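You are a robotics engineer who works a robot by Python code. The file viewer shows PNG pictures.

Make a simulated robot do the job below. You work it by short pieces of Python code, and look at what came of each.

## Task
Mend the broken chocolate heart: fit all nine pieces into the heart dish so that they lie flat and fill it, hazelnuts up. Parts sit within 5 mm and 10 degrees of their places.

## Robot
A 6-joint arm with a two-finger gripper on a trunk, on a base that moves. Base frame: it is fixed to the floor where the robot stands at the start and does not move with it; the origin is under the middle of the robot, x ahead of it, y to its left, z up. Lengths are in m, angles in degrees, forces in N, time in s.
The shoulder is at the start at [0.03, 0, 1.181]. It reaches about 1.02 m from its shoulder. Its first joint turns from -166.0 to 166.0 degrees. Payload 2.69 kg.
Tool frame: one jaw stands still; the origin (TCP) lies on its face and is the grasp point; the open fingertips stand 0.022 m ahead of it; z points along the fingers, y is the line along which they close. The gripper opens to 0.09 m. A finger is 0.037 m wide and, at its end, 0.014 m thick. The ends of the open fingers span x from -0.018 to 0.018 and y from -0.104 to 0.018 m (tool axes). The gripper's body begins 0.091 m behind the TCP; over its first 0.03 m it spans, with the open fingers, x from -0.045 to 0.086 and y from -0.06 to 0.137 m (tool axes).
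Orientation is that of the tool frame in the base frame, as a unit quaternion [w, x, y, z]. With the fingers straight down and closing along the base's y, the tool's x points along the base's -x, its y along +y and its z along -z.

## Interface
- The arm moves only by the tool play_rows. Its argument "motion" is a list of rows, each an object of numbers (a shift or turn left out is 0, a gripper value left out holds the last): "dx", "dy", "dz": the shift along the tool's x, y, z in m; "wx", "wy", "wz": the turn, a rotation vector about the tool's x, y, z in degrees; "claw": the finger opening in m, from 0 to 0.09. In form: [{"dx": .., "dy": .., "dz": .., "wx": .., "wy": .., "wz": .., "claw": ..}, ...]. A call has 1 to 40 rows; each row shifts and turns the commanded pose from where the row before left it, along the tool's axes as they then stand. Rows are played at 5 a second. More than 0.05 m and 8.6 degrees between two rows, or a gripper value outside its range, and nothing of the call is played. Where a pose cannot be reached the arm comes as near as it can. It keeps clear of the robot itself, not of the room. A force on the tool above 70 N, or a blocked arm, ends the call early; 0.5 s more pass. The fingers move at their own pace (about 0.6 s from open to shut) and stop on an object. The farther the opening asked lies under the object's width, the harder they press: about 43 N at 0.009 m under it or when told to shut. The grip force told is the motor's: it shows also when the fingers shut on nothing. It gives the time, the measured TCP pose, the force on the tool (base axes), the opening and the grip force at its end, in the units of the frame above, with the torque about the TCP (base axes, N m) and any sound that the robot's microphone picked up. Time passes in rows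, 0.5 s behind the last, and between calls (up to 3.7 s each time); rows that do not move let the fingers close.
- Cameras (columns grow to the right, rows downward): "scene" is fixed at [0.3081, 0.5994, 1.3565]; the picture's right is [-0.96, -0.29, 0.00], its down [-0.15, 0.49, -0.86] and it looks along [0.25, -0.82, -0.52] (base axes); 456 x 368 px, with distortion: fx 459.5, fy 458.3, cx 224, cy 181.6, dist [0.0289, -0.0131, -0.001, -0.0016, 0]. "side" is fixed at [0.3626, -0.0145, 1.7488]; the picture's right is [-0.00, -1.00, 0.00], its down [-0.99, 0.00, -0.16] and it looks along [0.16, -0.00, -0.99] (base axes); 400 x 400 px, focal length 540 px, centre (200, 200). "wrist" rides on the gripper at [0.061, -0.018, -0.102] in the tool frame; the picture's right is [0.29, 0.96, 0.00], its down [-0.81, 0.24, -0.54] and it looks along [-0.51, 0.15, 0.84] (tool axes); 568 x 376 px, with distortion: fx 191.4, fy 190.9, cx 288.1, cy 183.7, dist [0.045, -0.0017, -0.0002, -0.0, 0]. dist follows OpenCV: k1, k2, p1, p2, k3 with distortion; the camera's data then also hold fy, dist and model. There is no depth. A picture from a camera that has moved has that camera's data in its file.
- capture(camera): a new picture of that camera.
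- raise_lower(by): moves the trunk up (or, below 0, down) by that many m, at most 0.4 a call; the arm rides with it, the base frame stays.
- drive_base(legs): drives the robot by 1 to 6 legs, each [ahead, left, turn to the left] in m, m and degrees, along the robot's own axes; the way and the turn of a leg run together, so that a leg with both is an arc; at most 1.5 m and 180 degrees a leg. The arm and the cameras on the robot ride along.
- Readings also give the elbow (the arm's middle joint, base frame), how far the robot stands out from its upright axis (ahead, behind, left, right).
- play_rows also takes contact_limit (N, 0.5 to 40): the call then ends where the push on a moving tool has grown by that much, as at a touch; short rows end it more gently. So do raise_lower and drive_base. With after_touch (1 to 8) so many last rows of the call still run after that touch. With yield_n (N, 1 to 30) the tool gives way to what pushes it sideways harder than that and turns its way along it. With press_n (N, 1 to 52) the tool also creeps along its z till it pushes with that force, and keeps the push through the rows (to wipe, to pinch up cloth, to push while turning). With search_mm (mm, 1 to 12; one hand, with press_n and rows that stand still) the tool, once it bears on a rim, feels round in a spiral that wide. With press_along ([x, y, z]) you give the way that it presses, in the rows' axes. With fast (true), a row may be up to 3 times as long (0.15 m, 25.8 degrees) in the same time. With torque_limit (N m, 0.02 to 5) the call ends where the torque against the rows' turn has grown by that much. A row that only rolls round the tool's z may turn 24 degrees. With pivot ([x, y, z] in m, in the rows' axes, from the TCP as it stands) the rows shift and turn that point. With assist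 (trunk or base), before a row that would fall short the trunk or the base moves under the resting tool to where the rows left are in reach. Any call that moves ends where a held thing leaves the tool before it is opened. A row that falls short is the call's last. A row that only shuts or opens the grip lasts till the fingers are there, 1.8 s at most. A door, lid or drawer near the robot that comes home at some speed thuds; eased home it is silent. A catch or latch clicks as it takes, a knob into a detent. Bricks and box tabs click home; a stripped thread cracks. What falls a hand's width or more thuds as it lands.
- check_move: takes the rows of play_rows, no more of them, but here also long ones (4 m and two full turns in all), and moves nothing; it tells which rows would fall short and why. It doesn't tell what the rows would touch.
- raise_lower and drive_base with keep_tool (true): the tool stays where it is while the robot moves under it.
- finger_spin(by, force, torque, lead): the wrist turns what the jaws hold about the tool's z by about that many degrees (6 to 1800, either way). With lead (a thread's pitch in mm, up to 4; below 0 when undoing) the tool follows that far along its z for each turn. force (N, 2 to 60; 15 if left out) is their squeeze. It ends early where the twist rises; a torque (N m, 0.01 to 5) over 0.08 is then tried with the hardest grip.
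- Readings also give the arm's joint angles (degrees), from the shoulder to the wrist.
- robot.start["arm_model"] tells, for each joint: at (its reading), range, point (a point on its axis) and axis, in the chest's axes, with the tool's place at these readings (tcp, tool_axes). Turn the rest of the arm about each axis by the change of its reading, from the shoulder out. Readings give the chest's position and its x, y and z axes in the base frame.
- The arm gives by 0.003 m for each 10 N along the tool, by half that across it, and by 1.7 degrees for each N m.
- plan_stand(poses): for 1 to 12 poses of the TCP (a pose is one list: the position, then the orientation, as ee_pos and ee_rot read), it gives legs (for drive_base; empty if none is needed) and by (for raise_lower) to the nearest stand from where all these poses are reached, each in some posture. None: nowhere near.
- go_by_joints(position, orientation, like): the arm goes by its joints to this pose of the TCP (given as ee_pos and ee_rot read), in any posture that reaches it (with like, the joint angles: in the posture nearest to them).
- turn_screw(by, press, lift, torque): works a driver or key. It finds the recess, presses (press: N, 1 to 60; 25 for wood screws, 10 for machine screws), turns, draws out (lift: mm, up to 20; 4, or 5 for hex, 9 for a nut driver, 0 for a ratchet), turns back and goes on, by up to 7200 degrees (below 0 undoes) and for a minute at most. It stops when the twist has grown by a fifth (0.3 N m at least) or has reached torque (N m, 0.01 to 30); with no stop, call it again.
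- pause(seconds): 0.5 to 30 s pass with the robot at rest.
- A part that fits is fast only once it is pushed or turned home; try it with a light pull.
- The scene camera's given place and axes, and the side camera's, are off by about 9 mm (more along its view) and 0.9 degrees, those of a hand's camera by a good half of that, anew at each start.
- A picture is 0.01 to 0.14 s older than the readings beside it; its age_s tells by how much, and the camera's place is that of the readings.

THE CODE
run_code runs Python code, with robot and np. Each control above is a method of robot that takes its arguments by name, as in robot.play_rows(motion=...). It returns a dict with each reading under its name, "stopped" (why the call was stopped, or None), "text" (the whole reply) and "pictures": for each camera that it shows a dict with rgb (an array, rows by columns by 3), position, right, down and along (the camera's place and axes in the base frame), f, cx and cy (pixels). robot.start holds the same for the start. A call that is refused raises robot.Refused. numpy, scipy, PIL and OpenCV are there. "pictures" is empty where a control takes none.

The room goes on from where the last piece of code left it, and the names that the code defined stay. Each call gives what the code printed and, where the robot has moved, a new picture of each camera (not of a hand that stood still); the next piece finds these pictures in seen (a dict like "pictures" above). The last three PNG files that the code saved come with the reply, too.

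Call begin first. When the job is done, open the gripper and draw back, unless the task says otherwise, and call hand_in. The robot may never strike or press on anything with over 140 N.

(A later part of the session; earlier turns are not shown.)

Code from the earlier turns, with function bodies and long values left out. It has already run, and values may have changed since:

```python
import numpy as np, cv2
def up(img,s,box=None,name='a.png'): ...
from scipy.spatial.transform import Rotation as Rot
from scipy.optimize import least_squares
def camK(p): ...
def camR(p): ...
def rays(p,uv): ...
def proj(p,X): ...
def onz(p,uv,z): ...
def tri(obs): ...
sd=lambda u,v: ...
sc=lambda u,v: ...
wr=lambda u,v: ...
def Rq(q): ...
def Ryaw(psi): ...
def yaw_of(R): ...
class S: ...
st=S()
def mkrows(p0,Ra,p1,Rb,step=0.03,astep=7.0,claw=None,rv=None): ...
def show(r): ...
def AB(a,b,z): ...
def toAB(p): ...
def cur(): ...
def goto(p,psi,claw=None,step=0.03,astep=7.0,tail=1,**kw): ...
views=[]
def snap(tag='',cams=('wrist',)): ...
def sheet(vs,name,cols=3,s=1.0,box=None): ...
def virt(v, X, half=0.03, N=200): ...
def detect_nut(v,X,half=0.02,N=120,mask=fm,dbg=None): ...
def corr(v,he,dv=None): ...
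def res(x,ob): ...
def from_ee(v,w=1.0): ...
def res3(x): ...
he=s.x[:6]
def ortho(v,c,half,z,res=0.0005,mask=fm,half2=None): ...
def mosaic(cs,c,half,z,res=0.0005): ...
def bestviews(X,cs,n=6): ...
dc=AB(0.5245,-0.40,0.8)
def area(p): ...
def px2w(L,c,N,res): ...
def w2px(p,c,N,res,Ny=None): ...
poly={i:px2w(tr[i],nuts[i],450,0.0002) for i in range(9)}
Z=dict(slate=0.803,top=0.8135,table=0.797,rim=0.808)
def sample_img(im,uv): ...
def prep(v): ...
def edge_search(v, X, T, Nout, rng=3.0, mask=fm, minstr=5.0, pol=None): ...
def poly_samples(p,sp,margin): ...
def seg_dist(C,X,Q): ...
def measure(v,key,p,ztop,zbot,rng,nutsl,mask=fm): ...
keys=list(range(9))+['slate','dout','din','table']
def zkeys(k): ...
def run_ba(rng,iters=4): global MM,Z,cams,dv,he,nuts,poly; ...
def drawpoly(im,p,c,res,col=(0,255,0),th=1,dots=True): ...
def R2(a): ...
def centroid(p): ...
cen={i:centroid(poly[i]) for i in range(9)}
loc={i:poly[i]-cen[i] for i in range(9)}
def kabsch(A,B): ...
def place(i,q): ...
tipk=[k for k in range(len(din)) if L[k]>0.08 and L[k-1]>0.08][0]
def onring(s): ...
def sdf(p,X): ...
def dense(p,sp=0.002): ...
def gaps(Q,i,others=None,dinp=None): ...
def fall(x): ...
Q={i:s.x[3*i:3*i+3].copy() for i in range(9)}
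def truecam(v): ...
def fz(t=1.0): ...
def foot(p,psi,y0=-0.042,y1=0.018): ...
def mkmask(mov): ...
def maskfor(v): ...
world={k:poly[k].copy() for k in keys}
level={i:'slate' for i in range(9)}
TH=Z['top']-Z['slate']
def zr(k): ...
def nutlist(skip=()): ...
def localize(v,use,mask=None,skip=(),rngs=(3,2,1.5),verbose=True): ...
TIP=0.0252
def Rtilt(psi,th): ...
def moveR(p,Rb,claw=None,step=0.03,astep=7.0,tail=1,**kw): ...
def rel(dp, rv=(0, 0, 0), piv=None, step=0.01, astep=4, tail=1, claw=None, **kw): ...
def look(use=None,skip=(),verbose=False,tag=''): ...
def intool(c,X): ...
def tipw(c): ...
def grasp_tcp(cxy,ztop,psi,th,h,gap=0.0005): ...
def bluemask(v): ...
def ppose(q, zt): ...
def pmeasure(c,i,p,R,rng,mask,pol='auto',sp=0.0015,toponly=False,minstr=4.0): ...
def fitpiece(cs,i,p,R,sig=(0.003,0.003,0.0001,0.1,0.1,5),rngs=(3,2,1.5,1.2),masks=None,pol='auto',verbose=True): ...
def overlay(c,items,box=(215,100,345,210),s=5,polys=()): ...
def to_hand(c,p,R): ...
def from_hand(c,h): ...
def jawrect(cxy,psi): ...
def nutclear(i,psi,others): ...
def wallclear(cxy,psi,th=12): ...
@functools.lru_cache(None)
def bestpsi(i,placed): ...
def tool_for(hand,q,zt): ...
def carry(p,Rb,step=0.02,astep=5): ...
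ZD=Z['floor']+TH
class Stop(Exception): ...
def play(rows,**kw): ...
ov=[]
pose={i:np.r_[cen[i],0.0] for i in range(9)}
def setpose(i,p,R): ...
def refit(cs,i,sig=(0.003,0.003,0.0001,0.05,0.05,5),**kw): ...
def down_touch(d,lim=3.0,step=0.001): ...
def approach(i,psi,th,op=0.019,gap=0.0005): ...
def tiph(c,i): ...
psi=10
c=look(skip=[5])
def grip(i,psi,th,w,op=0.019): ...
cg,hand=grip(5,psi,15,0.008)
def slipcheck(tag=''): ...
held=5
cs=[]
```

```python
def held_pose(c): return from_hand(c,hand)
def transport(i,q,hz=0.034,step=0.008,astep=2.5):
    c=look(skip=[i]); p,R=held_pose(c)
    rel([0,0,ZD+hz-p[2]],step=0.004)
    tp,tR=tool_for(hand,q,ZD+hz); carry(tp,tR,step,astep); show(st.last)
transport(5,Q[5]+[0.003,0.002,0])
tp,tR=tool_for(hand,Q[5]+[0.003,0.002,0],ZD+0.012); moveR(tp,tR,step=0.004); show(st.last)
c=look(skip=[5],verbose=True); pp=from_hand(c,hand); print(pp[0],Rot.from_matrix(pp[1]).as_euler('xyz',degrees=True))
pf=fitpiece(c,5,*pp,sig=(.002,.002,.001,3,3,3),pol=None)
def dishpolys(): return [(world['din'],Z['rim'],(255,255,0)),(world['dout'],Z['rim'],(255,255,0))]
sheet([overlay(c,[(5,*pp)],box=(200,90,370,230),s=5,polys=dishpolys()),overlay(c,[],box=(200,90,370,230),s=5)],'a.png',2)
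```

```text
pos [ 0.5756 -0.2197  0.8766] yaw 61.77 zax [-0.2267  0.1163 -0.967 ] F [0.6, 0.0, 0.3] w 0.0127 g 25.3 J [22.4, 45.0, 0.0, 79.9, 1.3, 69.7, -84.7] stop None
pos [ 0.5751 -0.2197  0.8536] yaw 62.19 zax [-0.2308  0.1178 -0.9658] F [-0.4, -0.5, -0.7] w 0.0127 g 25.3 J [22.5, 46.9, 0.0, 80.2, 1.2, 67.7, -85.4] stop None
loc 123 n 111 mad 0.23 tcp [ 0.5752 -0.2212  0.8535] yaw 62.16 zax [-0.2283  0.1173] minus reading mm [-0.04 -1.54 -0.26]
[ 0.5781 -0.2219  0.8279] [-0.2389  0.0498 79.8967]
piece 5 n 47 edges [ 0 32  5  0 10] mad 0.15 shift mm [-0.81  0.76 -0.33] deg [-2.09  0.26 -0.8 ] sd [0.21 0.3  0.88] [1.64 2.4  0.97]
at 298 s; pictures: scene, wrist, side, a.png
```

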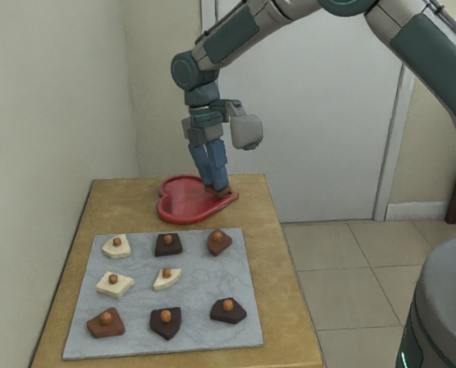

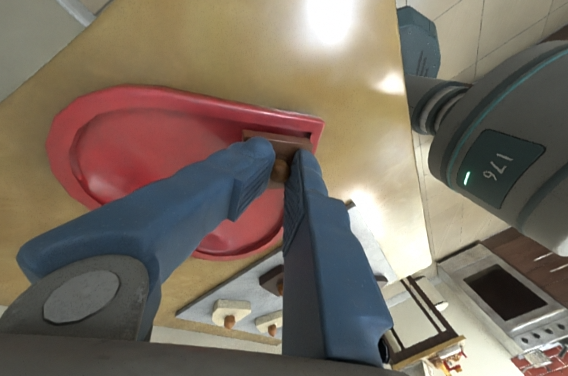

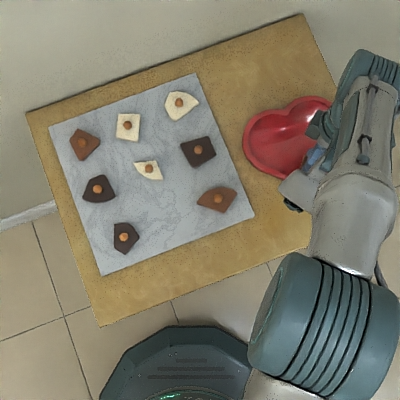

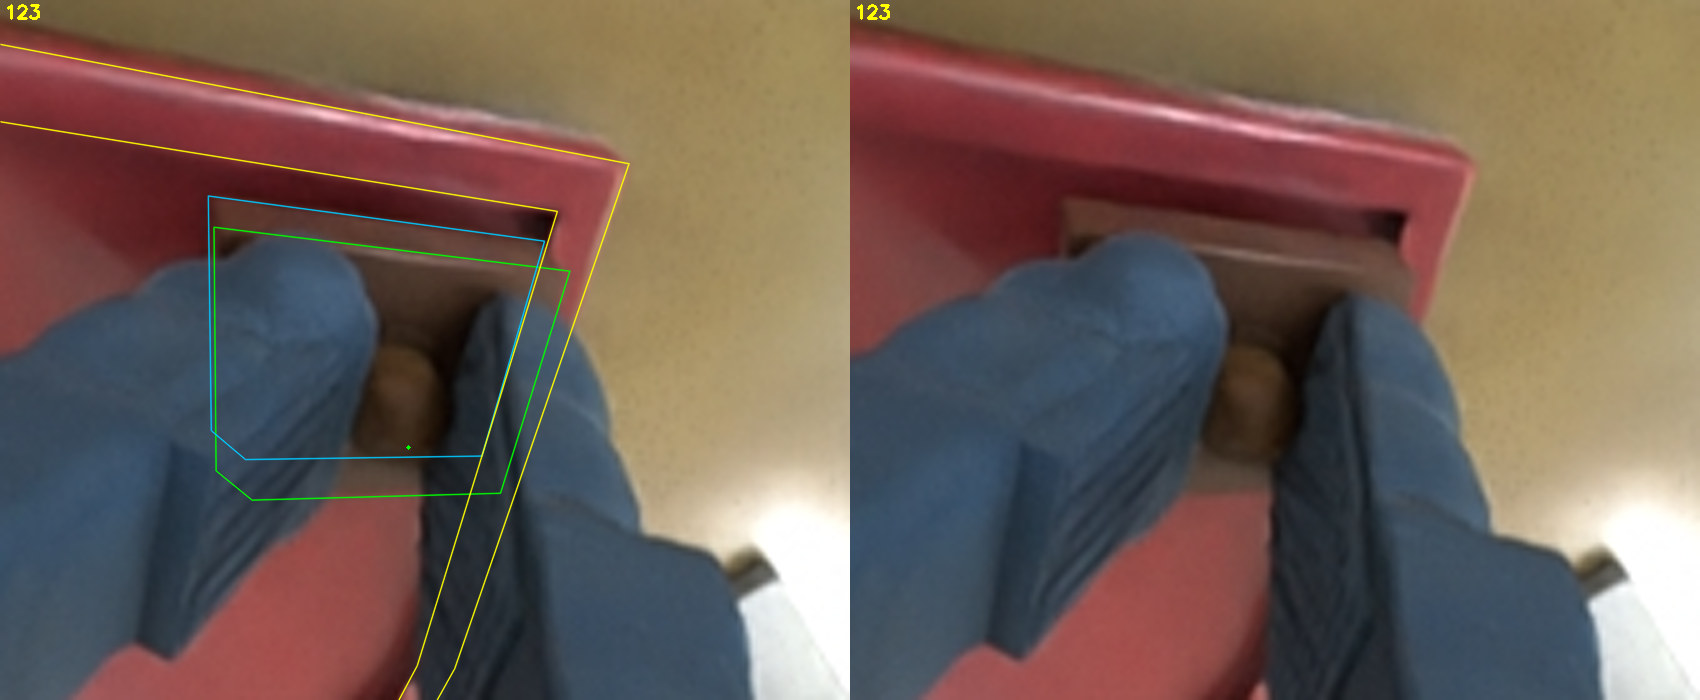

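```python
placed=[]
def prism_mask(c,items,grow=2):
    m=np.zeros(c['rgb'].shape[:2],np.uint8)
    for i,p,R in items:
        L=loc[i]; X=np.vstack([np.c_[L,np.zeros(len(L))],np.c_[L,np.full(len(L),-TH)]])@R.T+p
        an=np.linspace(0,2*np.pi,10,endpoint=False); ring=np.c_[np.cos(an),np.sin(an)]*0.008
        Nn=np.vstack([np.c_[ring,np.zeros(10)],np.c_[ring,np.full(10,0.012)],[[0,0,0.018]]])@R.T+p
        for Y in (X,Nn):
            if (((Y-c['position'])@camR(c))[:,2]<0.02).any(): continue
            cv2.fillConvexPoly(m,cv2.convexHull(np.clip(proj(c,Y),-3000,3000).round().astype(np.int32)),1)
    return cv2.dilate(m,np.ones((2*grow+1,2*grow+1),np.uint8)) if grow else m
def items_of(L): return [(i,*ppose(pose[i],zr(i)[0])) for i in L]
def lookd(heldi=None,verbose=False,v=None):
    # localise on dish, table, slate and the pieces still on the slate; pieces in the dish and in the hand only hide things
    v=v or snap('dish'); c0=truecam(v); it=items_of([k for k in placed if k!=heldi])
    if heldi is not None:
        c0['tp']=v['ee_pos'];c0['tR']=v['ee_R']; it.append((heldi,*from_hand(c0,hand)))
    m=(maskfor(v)|prism_mask(c0,it,0)).astype(np.uint8)
    if v['width']<0.015: m|=bluemask(v)
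    sk=placed+([heldi] if heldi is not None else [])
    return localize(v,[k for k in keys if k not in sk],mask=m,skip=sk,verbose=verbose)
def perr(c,q,zt):
    p,R=held_pose(c); pt,Rt=ppose(q,zt)
    return pt-p,Rot.from_matrix(Rt@R.T).as_rotvec(degrees=True),p-c['tp']
def fmt(e,rv): return 'err mm %s deg %s'%(np.round(e*1e3,2),np.round(rv,2))
def relpath(steps,**kw):
    # several world-frame steps (dp, rv, pivot) in one call
    p,R=cur(); rows=[]
    for dp,rv,piv in steps:
        dR=Rot.from_rotvec(rv,degrees=True).as_matrix(); d=np.array(dp,float)+piv-dR@piv
        rows+=mkrows(p,R,p+d,dR@R,0.003,1.5); p=p+d; R=dR@R
    return play(rows+[{}],**kw)
def servo(i,q,zt,tol=0.00035,atol=0.4,n=6,ztol=0.0008,verbose=True):
    for k in range(n+1):
        c=lookd(i); e,rv,piv=perr(c,q,zt)
        if verbose: print('   servo',k,fmt(e,rv),'n',c['n'],'F',st.last['ft_force'])
        if (np.linalg.norm(e[:2])<tol and abs(rv[2])<atol and abs(e[2])<ztol) or k==n: break
        if abs(rv[2])<atol*0.7: rv[2]=0
        if np.linalg.norm(rv[:2])<0.6: rv[:2]=0
        if np.linalg.norm(e)<0.0013:
            u=np.array([0,0,0.0014]); relpath([(e+u,rv,piv),(-u,np.zeros(3),piv)],contact_limit=6)
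        else: relpath([(e,rv,piv)],contact_limit=6)
    return c,e,rv
ydir=lambda c:(lambda y:y/np.linalg.norm(y))(c['tR'][:2,1])
qo=Q[5]+[0.002,0.001,0]
c,e,rv=servo(5,qo,ZD+0.009,tol=0.0006)
c,e,rv=servo(5,qo,ZD+0.002,tol=0.0006,n=2)
qa=Q[5]+np.r_[ydir(c)*0.0003,0]
c,e,rv=servo(5,qa,ZD+0.0015)
print(down_touch(0.005),fz()); c=lookd(5,True); e,rv,_=perr(c,Q[5],ZD); print(fmt(e,rv))
sheet([overlay(c,[(5,*held_pose(c))],box=(200,90,370,230),s=5,polys=dishpolys()),overlay(c,[],box=(200,90,370,230),s=5)],'a.png',2)
```

```text
servo 0 err mm [-0.78  0.   -3.  ] deg [ 0.12  0.22 -0.14] n 109 F [0.5, 0.0, 0.5]
   servo 1 err mm [ 0.    0.31 -0.53] deg [ 0.15  0.17 -0.24] n 104 F [0.4, -0.1, -0.8]
   servo 0 err mm [ 0.06  0.39 -7.54] deg [ 0.16  0.19 -0.26] n 105 F [0.4, -0.1, -0.3]
   servo 1 err mm [-0.35 -0.7   0.36] deg [ 0.19  0.21 -0.24] n 79 F [0.6, -0.6, -0.7]
   servo 2 err mm [ 0.24 -0.5   0.2 ] deg [ 0.24  0.15 -0.12] n 71 F [-0.4, -0.2, 0.8]
   servo 0 err mm [-1.97 -1.26 -0.32] deg [ 0.25  0.18 -0.17] n 75 F [0.1, -0.4, 0.0]
   servo 1 err mm [ 0.06  0.51 -0.73] deg [ 0.25  0.24 -0.18] n 78 F [-0.8, 0.6, -0.6]
   servo 2 err mm [0.03 0.54 0.95] deg [ 0.14  0.25 -0.26] n 75 F [0.7, 0.8, 0.2]
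   servo 3 err mm [ 0.22 -0.18 -0.49] deg [ 0.19  0.25 -0.21] n 77 F [0.4, -0.2, -0.6]
  touch: stopped in row 6: 
True [-0.3 -0.6 -0.3]
loc 133 n 78 mad 0.48 tcp [ 0.5719 -0.2221  0.8417] yaw 62.19 zax [-0.2275  0.115 ] minus reading mm [-0.41 -1.06 -0.86]
err mm [ 0.49 -0.03 -0.21] deg [ 0.22  0.28 -0.21]
at 310 s; pictures: scene, wrist, side, a.png
```

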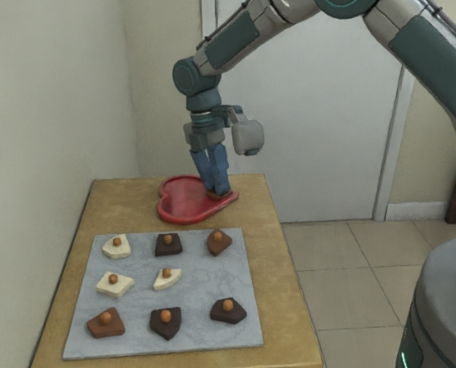

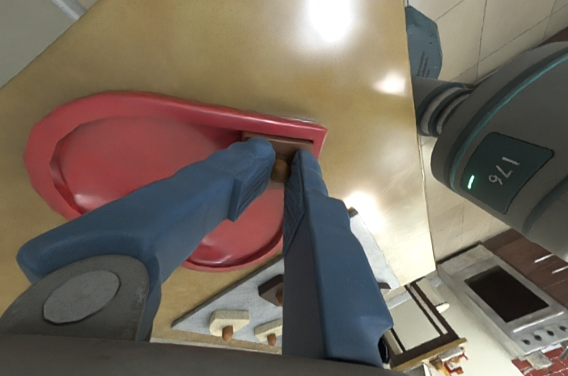

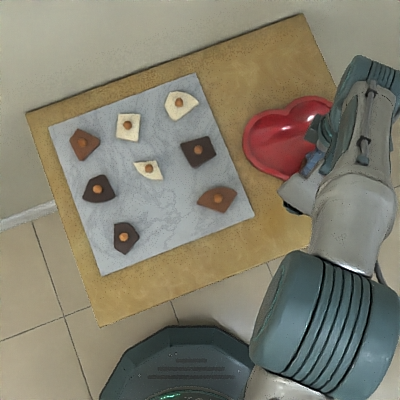

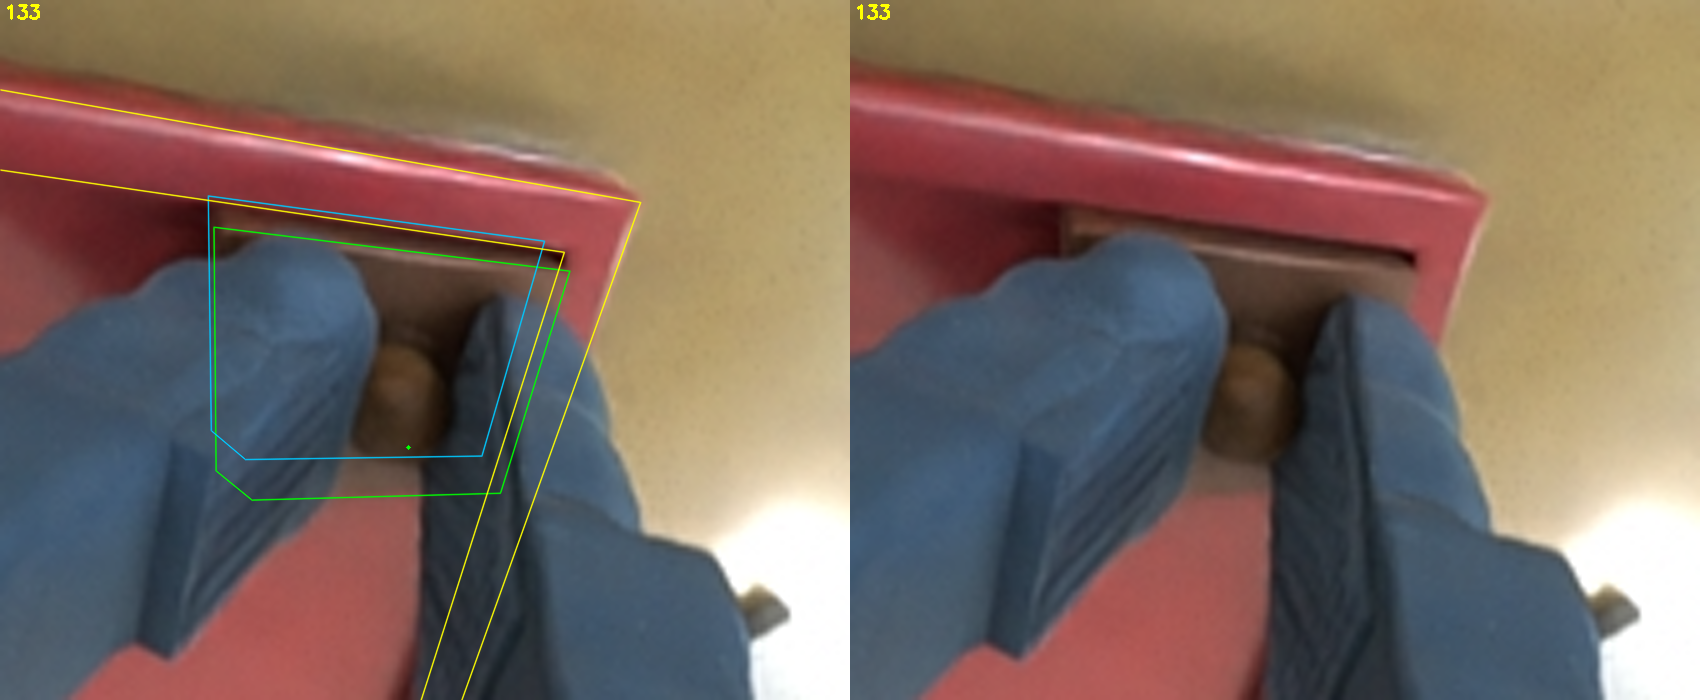

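```python
def release(i):
    global held
    c=lookd(i); p,R=held_pose(c); level[i]='floor'; setpose(i,p,R)
    if i not in placed: placed.append(i)
    play([dict(claw=0.0175),{},{},{}]); F=fz(0.5); c2=lookd()
    print('opened',st.last['width'],F)
    y=ydir(c2); rel(np.r_[y*0.0003,0.004],step=0.002); rel([0,0,0.026],step=0.005,contact_limit=6)
    held=None; return c,c2
def overview(L=((0.56,-0.39,0.885,20.8),(0.50,-0.36,0.885,100),(0.51,-0.45,0.885,-69))):
    p=cur()[0]
    if p[2]<0.875: rel([0,0,0.885-p[2]])
    out=[]
    for a,b,z,ps in L:
        goto(AB(a,b,z),ps,claw=0.09); out.append(lookd(verbose=True))
    return out
cb,ca=release(5)
ov=overview()
im=mosaic(ov,dc,0.11,ZD,0.0002); drawpoly(im,world[5],dc,0.0002,dots=False); drawpoly(im,place(5,Q[5]),dc,0.0002,(0,255,255),dots=False); up(im,1,None,'b.png')
sheet(ov+[ca],'a.png',2,1.3)
```

```text
opened 0.0182 [ 0.6  0.3 -0.7]
loc 136 n 309 mad 0.17 tcp [ 0.6617 -0.1655  0.8862] yaw 20.77 zax [-0.0021  0.001 ] minus reading mm [-0.55 -0.69 -0.05]
loc 137 n 231 mad 0.19 tcp [ 0.5944 -0.1591  0.8852] yaw 99.87 zax [-0.0024 -0.0038] minus reading mm [-0.41 -0.31 -0.57]
loc 138 n 158 mad 0.18 tcp [ 0.6357 -0.2414  0.885 ] yaw -69.04 zax [ 0.0023 -0.0025] minus reading mm [0.41 1.33 0.37]
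at 329 s; pictures: scene, wrist, side, b.png, a.png
```

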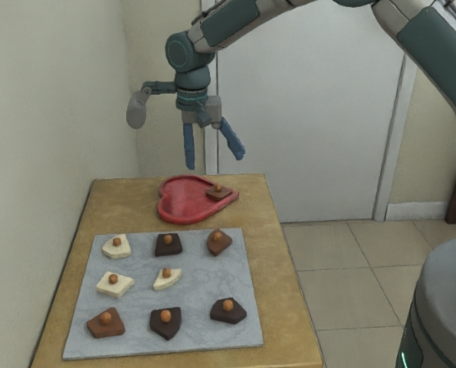

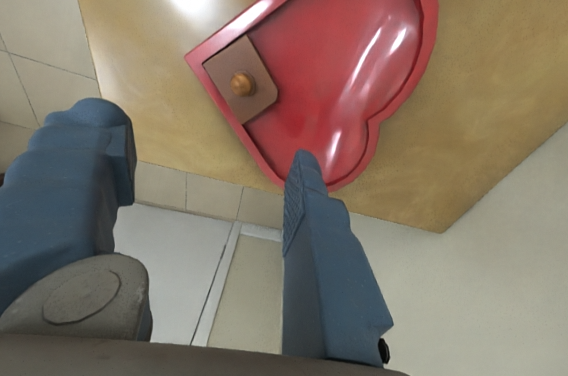

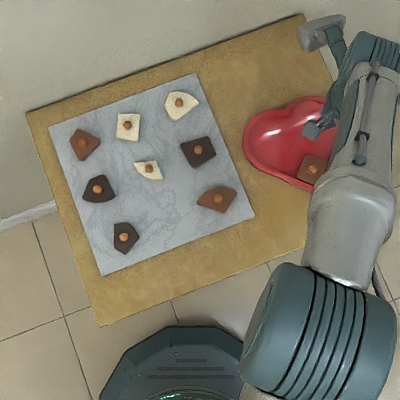

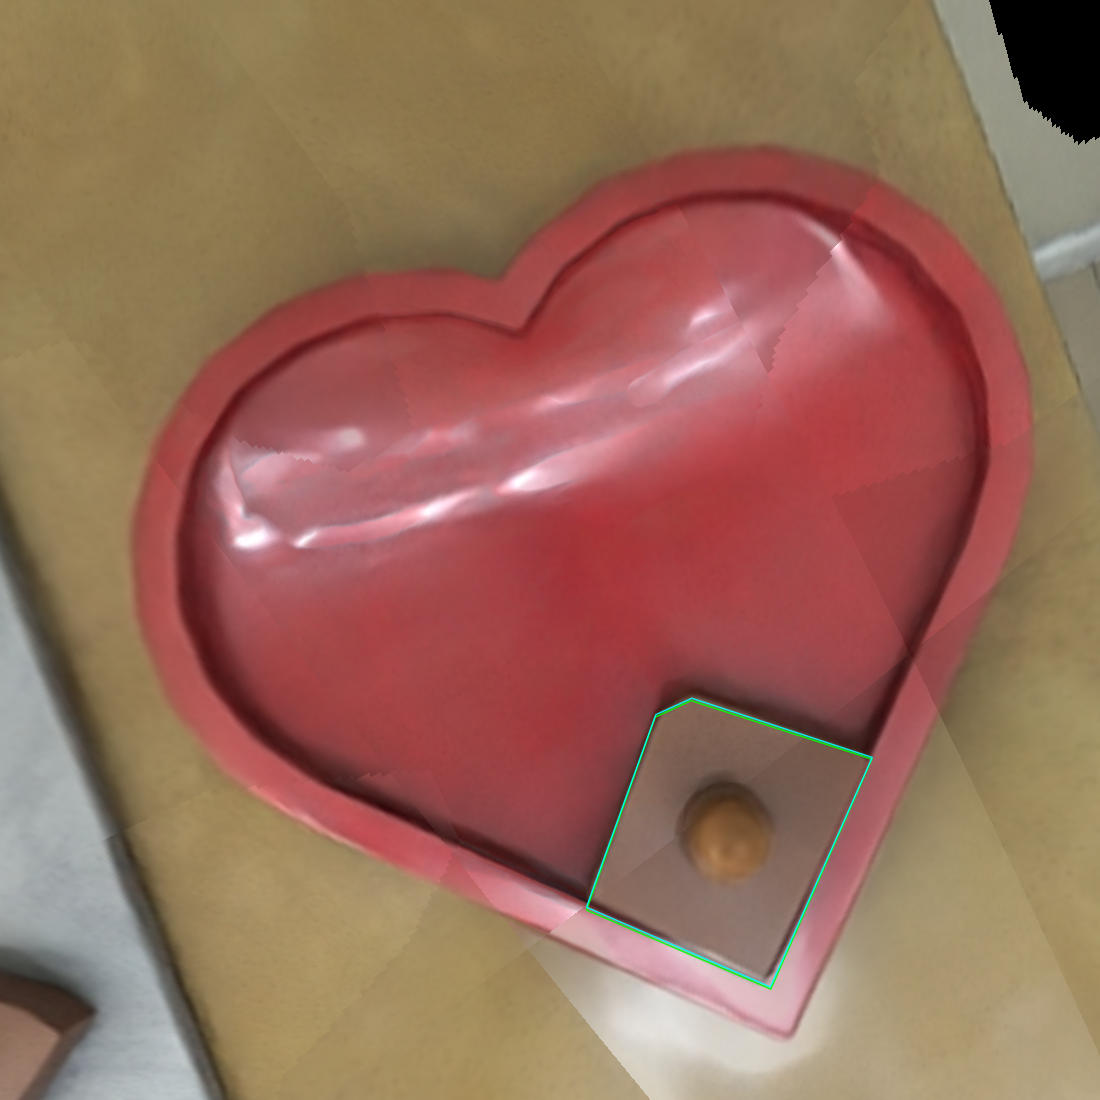

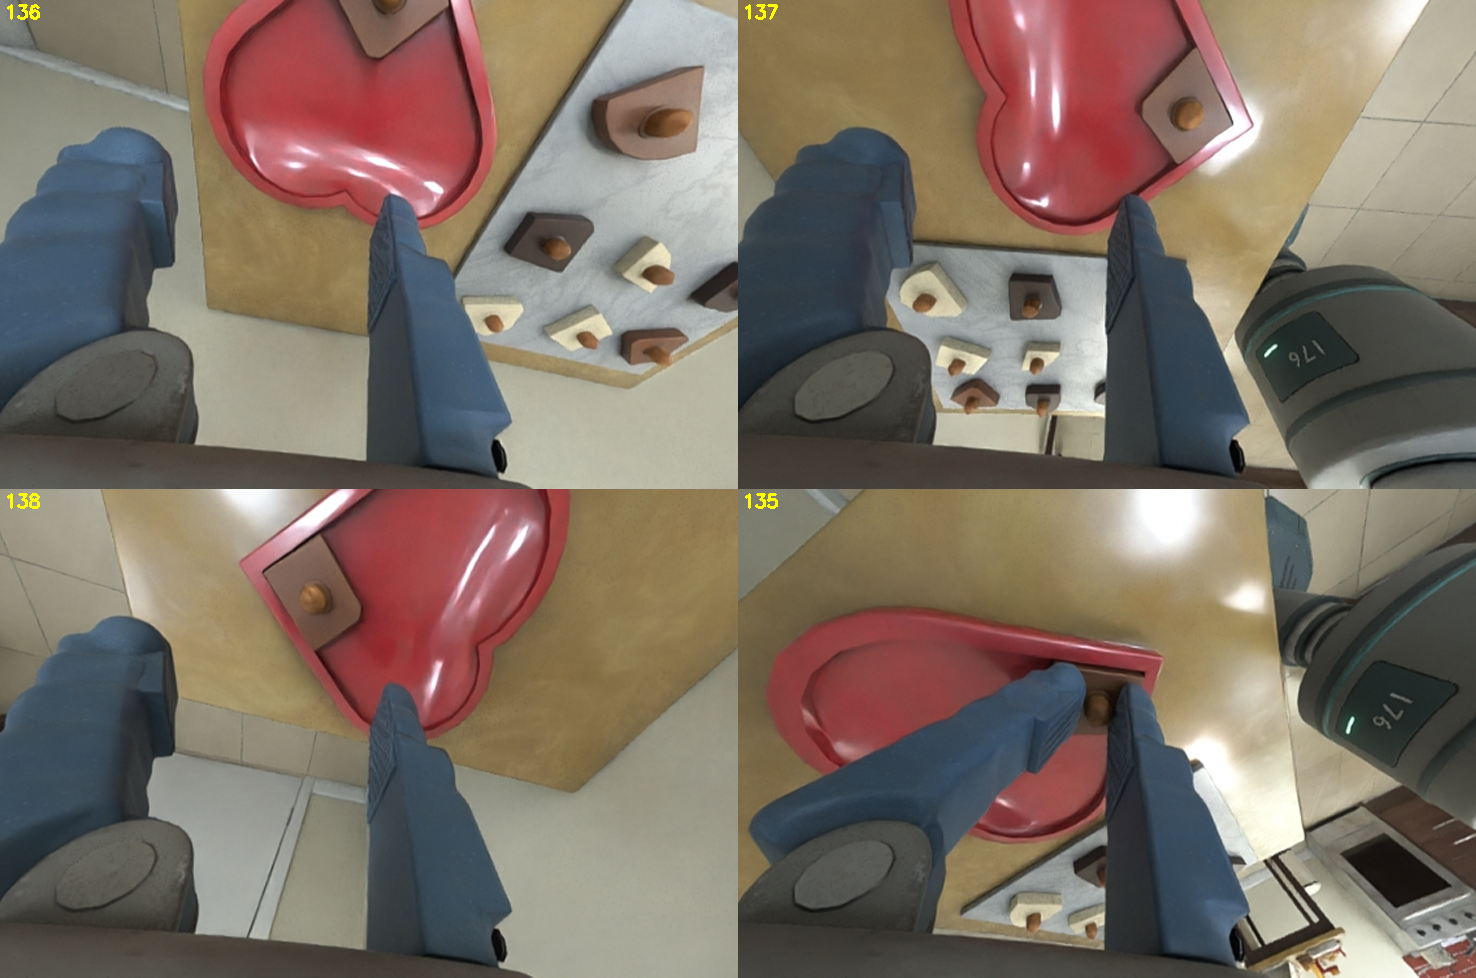

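```python
def tmeasure(c,i,p,R,rng,mask,sp=0.002):
    # top edges only; hidden by nuts or fingers are left out
    L=loc[i]; E,Sx=poly_samples(L,sp,0.002); A=L[E];B=L[(E+1)%len(L)]
    xy=A+(B-A)*Sx[:,None]; T=(B-A)/np.linalg.norm(B-A,axis=1)[:,None]; No=np.c_[T[:,1],-T[:,0]]
    cl=R.T@(c['position']-p); facing=((cl[:2]-xy)*No).sum(1)/cl[2]
    Xl=np.c_[xy,0*Sx]; X=Xl@R.T+p; keep=facing<0.0
    d=X-c['position']; keep&=np.hypot(d[:,0],d[:,1])<1.0*(-d[:,2])
    for k in set(placed)|{i}:
        for dz in(0.003,0.011): keep&=seg_dist(c['position'],X,np.r_[pose[k][:2],ZD+dz])>0.0098
    # colour leaving the slab's own colour: half-way crossing, first one outward
    uv=proj(c,X); t=proj(c,X+np.c_[T,0*Sx]@R.T*0.0005)-uv; t/=np.linalg.norm(t,axis=1)[:,None]
    n=np.c_[t[:,1],-t[:,0]]; n*=np.sign(((proj(c,X+np.c_[No,0*Sx]@R.T*0.0005)-uv)*n).sum(1))[:,None]
    H,W=c['rgb'].shape[:2]; keep&=(uv[:,0]>6)&(uv[:,0]<W-7)&(uv[:,1]>6)&(uv[:,1]<H-7)
    ss=np.arange(-rng-2,rng+2.01,0.25); Pp=np.clip(uv[:,None]+ss[None,:,None]*n[:,None],-10,2000)
    keep&=~(mask[np.clip(Pp[...,1].round().astype(int),0,H-1),np.clip(Pp[...,0].round().astype(int),0,W-1)]>0).any(1)
    im=prep(c); prof=sum(sample_img(im,Pp+t[:,None]*a) for a in(-1,0,1))/3
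    D=np.linalg.norm(prof-prof[:,:4].mean(1,keepdims=True),axis=2)
    off=np.zeros(len(E))
    for k in range(len(E)):
        if not keep[k]: continue
        g=np.gradient(D[k]); g=np.convolve(g,[.25,.5,.25],'same'); w=np.abs(ss)<=rng
        gm=g[w].max()
        if gm<1.5: keep[k]=False; continue
        pk=[m for m in np.where(w)[0] if g[m]>=g[m-1] and g[m]>=g[m+1] and g[m]>0.5*gm]
        if not pk: keep[k]=False; continue
        m=pk[0]; den=g[m-1]-2*g[m]+g[m+1]; off[k]=ss[m]+(0.125*(g[m-1]-g[m+1])/den if den<0 else 0)
    return Xl[keep],(uv+off[:,None]*n)[keep],n[keep],E[keep]
def fitplaced(cs,i,free=False,rngs=(2.5,2,1.5),update=True):
    p,R=ppose(pose[i],ZD); x=np.zeros(7)
    sg=np.r_[0.002,0.002,0.002 if free else 0.00003,np.radians([3,3,3] if free else [0.02,0.02,3]),0.3]
    ps=lambda x:(p+x[:3],Rot.from_rotvec(x[3:6]).as_matrix()@R)
    for rng in rngs:
        ms=[tmeasure(c,i,*ps(x),rng,maskfor(c)) for c in cs]
        def f(x):
            pp,RR=ps(x); return np.concatenate([((proj(c,m[0]@RR.T+pp)-m[1])*m[2]).sum(1)+x[6] if len(m[0]) else np.zeros(0) for c,m in zip(cs,ms)])
        for it in range(4):
            r=f(x); J=np.array([(f(x+e*1e-6)-r)/1e-6 for e in np.eye(7)]).T
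            w=(1/0.3)**2/(1+(r/0.4)**2)*0.25; Hh=J.T@(J*w[:,None])+np.diag(1/sg**2)
            x=x-np.linalg.solve(Hh,J.T@(w*r)+x/sg**2)
    sd=np.sqrt(np.diag(np.linalg.inv(Hh))); pp,RR=ps(x)
    if update and not free: setpose(i,pp,RR)
    print('placed',i,'n',np.bincount(np.concatenate([m[3] for m in ms]).astype(int),minlength=len(loc[i])),'mad %.2f'%np.median(np.abs(r)),'shift',np.round(x[:3]*1e3,2),np.round(np.degrees(x[3:6]),2),'bias %.2f'%x[6],'sd',np.round(sd[:3]*1e3,2),'| vs plan',np.round((pose[i][:2]-Q[i][:2])*1e3,2),'%.2f'%(pose[i][2]-Q[i][2]))
fitplaced(ov,5); fitplaced(ov,5,free=True)
print(np.round(gaps(pose,5,[])[::4]*1e3,1))
ims=[]
for c in ov:
    im=ortho(c,pose[5],0.04,ZD,0.00016)[0].copy(); drawpoly(im,world[5],pose[5],0.00016,dots=False); ims.append(im)
    im=ortho(c,pose[5],0.04,Z['rim'],0.00016)[0].copy(); drawpoly(im,world['din'],pose[5],0.00016,dots=False); drawpoly(im,world['dout'],pose[5],0.00016,dots=False); ims.append(im)
sheet(ims[::2]+ims[1::2],'a.png',3)
```

```text
placed 5 n [38 47 17  0 19] mad 0.54 shift [ 0.86 -0.04 -0.  ] [ 0.   -0.    0.92] bias -0.18 sd [0.09 0.09 0.03] | vs plan [ 0.4 -0. ] 1.15
placed 5 n [37 48 17  0 19] mad 0.19 shift [ 0.24 -0.41 -1.46] [ 0.07 -0.94 -2.83] bias -0.22 sd [0.12 0.17 0.92] | vs plan [ 0.4 -0. ] 1.15
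[ 0.8  1.   1.3  1.6  1.8  0.7  0.9  1.1  1.3  1.5  1.7  1.9  8.5 16.6 24.8 32.9 39.9 41.  32.7 24.3 15.9  7.5]
at 329 s; pictures: a.png
```

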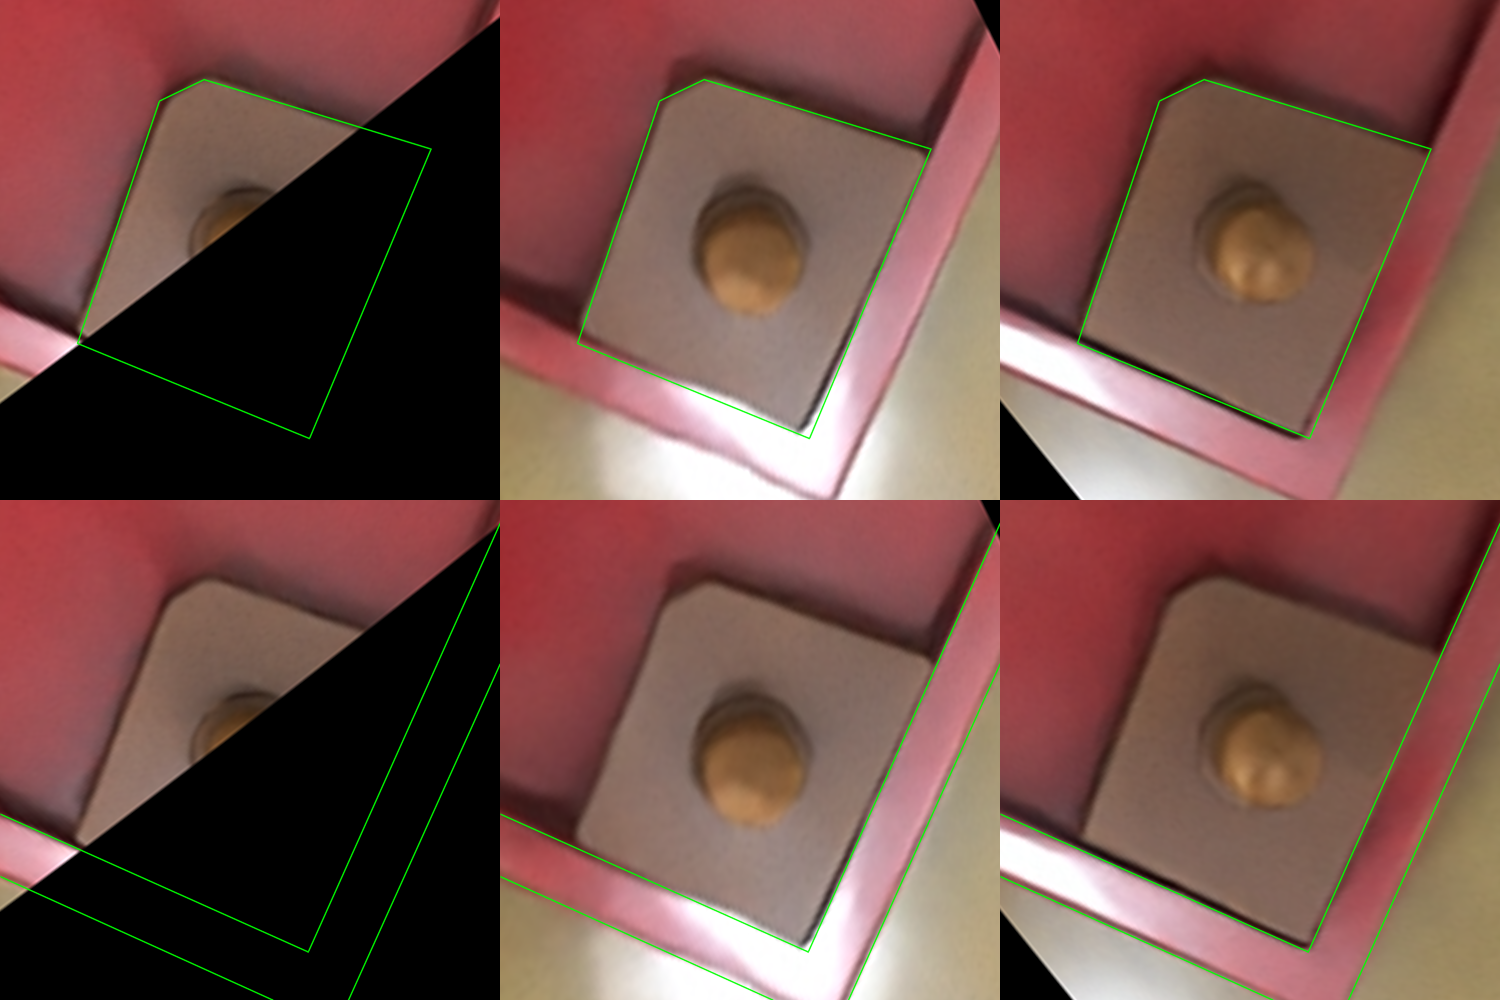

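```python
def fitplaced2(cs,i,starts=(-2,0,2),**kw):
    import io,contextlib
    base=pose[i].copy(); best=None
    for s_ in starts:
        pose[i]=base+[0,0,s_]; buf=io.StringIO()
        with contextlib.redirect_stdout(buf):
            for k in range(3): fitplaced(cs,i,**kw)
        line=buf.getvalue().strip().split('\n')[-1]; mad=float(line.split('mad ')[1].split()[0])
        if best is None or mad<best[0]: best=(mad,pose[i].copy(),line)
    pose[i]=best[1]; world[i]=place(i,pose[i]); print(best[2])
fitplaced2(ov,5); fitplaced(ov,5,free=True)
def push(i,ang,travel,h=0.003,op=0.09,lat=0.0,lim=4.0):
    # push piece i along world direction ang with the fixed finger's face
    u=np.array([np.cos(np.radians(ang)),np.sin(np.radians(ang))]); psi_=(ang+90+180)%360-180
    w=np.array([-u[1],u[0]]); X=dense(world[i],0.0005); cen_=pose[i][:2]+w*lat
    X=X[np.abs((X-cen_)@w)<0.0185]; s0=((X-cen_)@u).min()
    pt=lambda s,z:np.r_[cen_+u*(s0+s),Z['floor']+TIP+z]
    goto(pt(-0.005,0.05),psi_,claw=op); goto(pt(-0.005,0.02),psi_,step=0.01)
    c=lookd(); rel(pt(-0.004,h+0.003)-c['tp'],step=0.004,contact_limit=4.5); c=lookd(); rel(pt(-0.001,h)-c['tp'],step=0.002,contact_limit=4.5)
    F0=fz(0.8)
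    for k in range(8):
        c=lookd(); s=(c['tp'][:2]-cen_)@u-s0; F=fz(0.8)-F0; print('   push s %.2f mm  F along %.1f'%(s*1e3,F[:2]@u),'h %.1f'%((c['tp'][2]-TIP-Z['floor'])*1e3))
        if s>travel-0.0002 or F[:2]@u<-1.6: break
        rel(np.r_[u*0.00105,0],contact_limit=lim)
    rel(np.r_[-u*0.003,0],step=0.002); c2=lookd(); rel([0,0,0.05],step=0.008)
    return c,c2
tipv=world['din'][tipk]-pose[5][:2]; ang=np.degrees(np.arctan2(tipv[1],tipv[0])); print(ang)
c,c2=push(5,200,0.0028)
sheet([c,c2],'a.png',2,4,(190,90,370,240))
```

```text
placed 5 n [38 48 17  0  0] mad 0.21 shift [-0. -0. -0.] [-0. -0.  0.] bias -0.50 sd [0.08 0.1  0.03] | vs plan [ 0.77 -0.46] -1.34
placed 5 n [37 48 17  0  0] mad 0.18 shift [-0.13  0.06 -1.61] [-0.54 -0.68 -0.3 ] bias -0.16 sd [0.13 0.25 0.93] | vs plan [ 0.77 -0.46] -1.34
-164.8097197167722
   push s -1.05 mm  F along -0.5 h 3.3
   push s 0.30 mm  F along 0.3 h 3.8
   push s 0.64 mm  F along 0.2 h 3.3
   push s 2.17 mm  F along -0.6 h 3.5
   push s 2.36 mm  F along -1.9 h 3.4
at 347 s; pictures: scene, wrist, side, a.png
```

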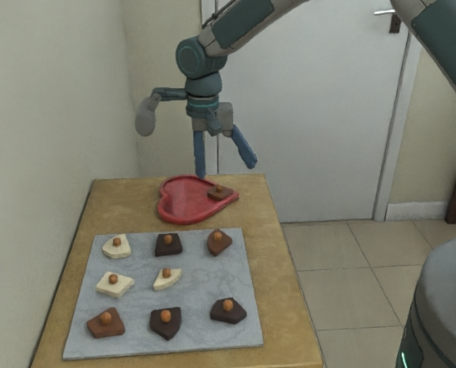

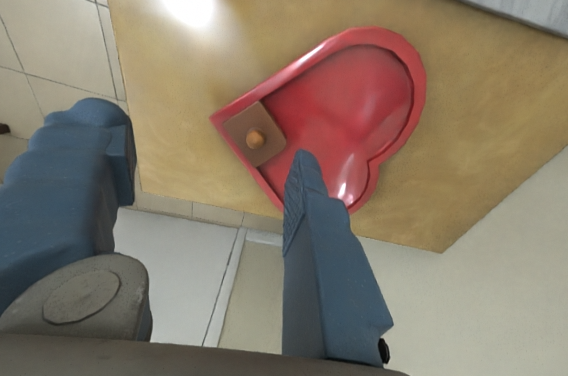

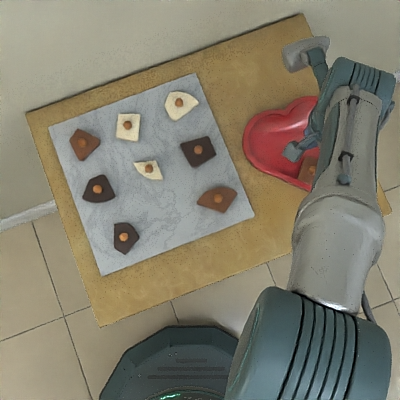

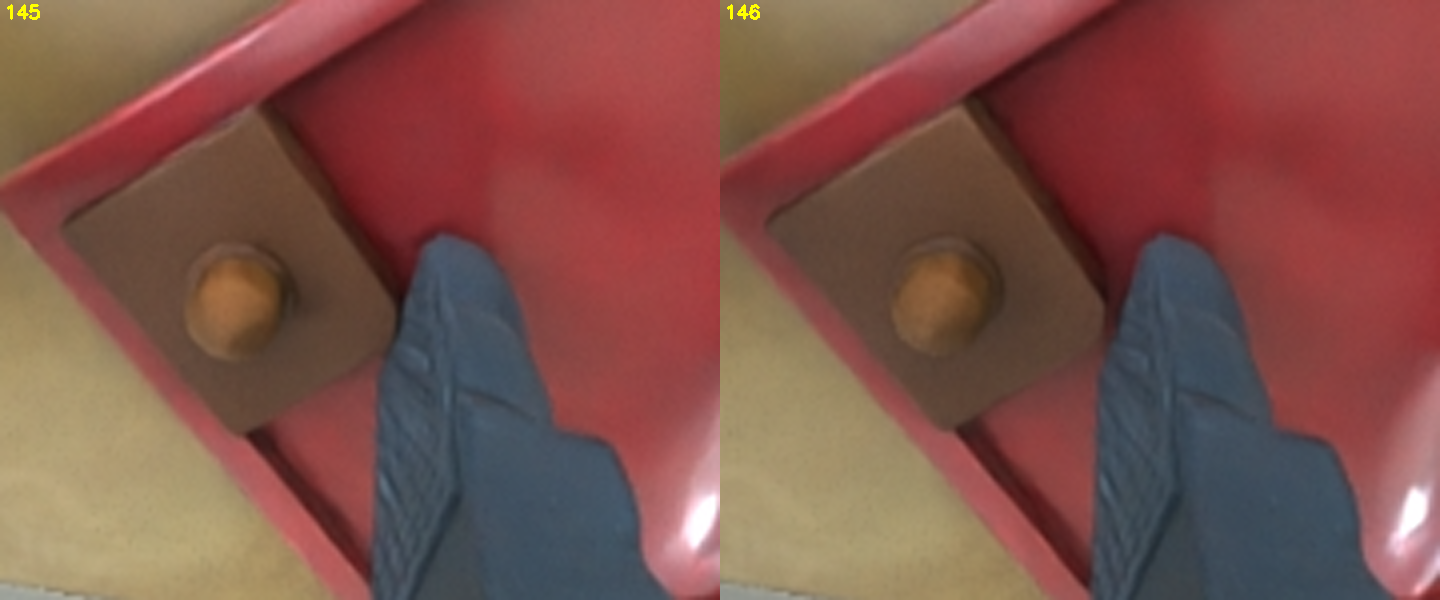

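```python
OV=((0.52,-0.38,0.885,20.8),(0.60,-0.40,0.885,20.8),(0.50,-0.36,0.885,100),(0.51,-0.44,0.885,-69))
dish0=centroid(poly['din'])
def fitdish(cs,apply=False):
    # camera fixed by table, slate and slate pieces plus its reading; dish shift shared by all views
    data=[]
    for c in cs:
        m=(maskfor(c)|prism_mask(c,items_of(placed),0)).astype(np.uint8); L=[]
        for k in keys:
            if k in placed: continue
            zt,zb=zr(k); p=world[k]; mm=measure(c,k,p,zt,zb,2.5,nutlist(placed),m)
            xy=p[mm['E']]*(1-mm['S'][:,None])+p[(mm['E']+1)%len(p)]*mm['S'][:,None]
            L.append(np.c_[xy,np.where(mm['lvl']==1,zt,zb),mm['uv'],mm['n'],np.where(mm['lvl']==1,1/0.25,1/0.4)*(0.5 if k=='table' else 1),np.full(len(xy),k in('din','dout'))])
        data.append((from_ee(views[c['id']],0.5),np.vstack(L)))
    def f(x):
        out=[]
        for n,(b,M) in enumerate(data):
            X=M[:,:3].copy(); isd=M[:,8]>0; X[isd,:2]=(X[isd,:2]-dish0)@R2(x[2]).T+dish0+x[:2]*1e-3
            d=x[3+6*n:9+6*n]; out+=[((proj(corr(b,he,d*1e-3),X)-M[:,3:5])*M[:,5:7]).sum(1)*M[:,7]*0.55,d/np.array([.6]*3+[2.4]*3)]
        return np.concatenate(out)
    s=least_squares(f,np.r_[0,0,0,np.concatenate([c['d']*1e3 for c in cs])],loss='cauchy',f_scale=1.0)
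    print('dish shift mm/deg',np.round(s.x[:3],2)); return s.x[:3]
ov=overview(OV); fitdish(ov)
pose[5]=pose[5]+[-0.002,-0.0005,0]; fitplaced2(ov,5); print(np.round(gaps(pose,5,[])[::4]*1e3,1))
def showplaced(cs,i,name='a.png',half=0.045):
    ims=[]
    for c in cs:
        im=ortho(c,pose[i],half,ZD,half/225)[0].copy()
        for k in placed: drawpoly(im,world[k],pose[i],half/225,dots=False)
        ims.append(im)
    ims+=[ortho(c,pose[i],half,ZD,half/225)[0] for c in cs]
    sheet(ims,name,len(cs))
showplaced(ov,5)
```

```text
loc 147 n 297 mad 0.16 tcp [ 0.6213 -0.1714  0.8859] yaw 20.45 zax [-0.0068  0.001 ] minus reading mm [ 0.43  0.1  -0.62]
loc 148 n 270 mad 0.19 tcp [ 0.7026 -0.1597  0.8843] yaw 20.92 zax [ 0.0024 -0.0054] minus reading mm [ 0.    0.39 -0.44]
loc 149 n 226 mad 0.20 tcp [ 0.5956 -0.1584  0.8847] yaw 100.17 zax [-0.0023  0.0037] minus reading mm [-0.89  0.43  0.07]
loc 150 n 167 mad 0.24 tcp [ 0.6319 -0.2311  0.8847] yaw -68.73 zax [ 0.0048 -0.003 ] minus reading mm [-0.69 -1.95  0.8 ]
dish shift mm/deg [-0.37 -0.19  0.01]
placed 5 n [52 64 34  2 19] mad 0.24 shift [-0. -0. -0.] [-0. -0.  0.] bias -0.48 sd [0.06 0.06 0.03] | vs plan [-1.56 -0.78] -0.19
[-0.3 -0.2 -0.1 -0.   0.  -0.2 -0.2 -0.2 -0.2 -0.2 -0.2 -0.2  6.4 14.6 22.7 30.9 37.9 40.1 31.7 23.3 14.9  6.5]
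at 361 s; pictures: scene, wrist, side, a.png
```

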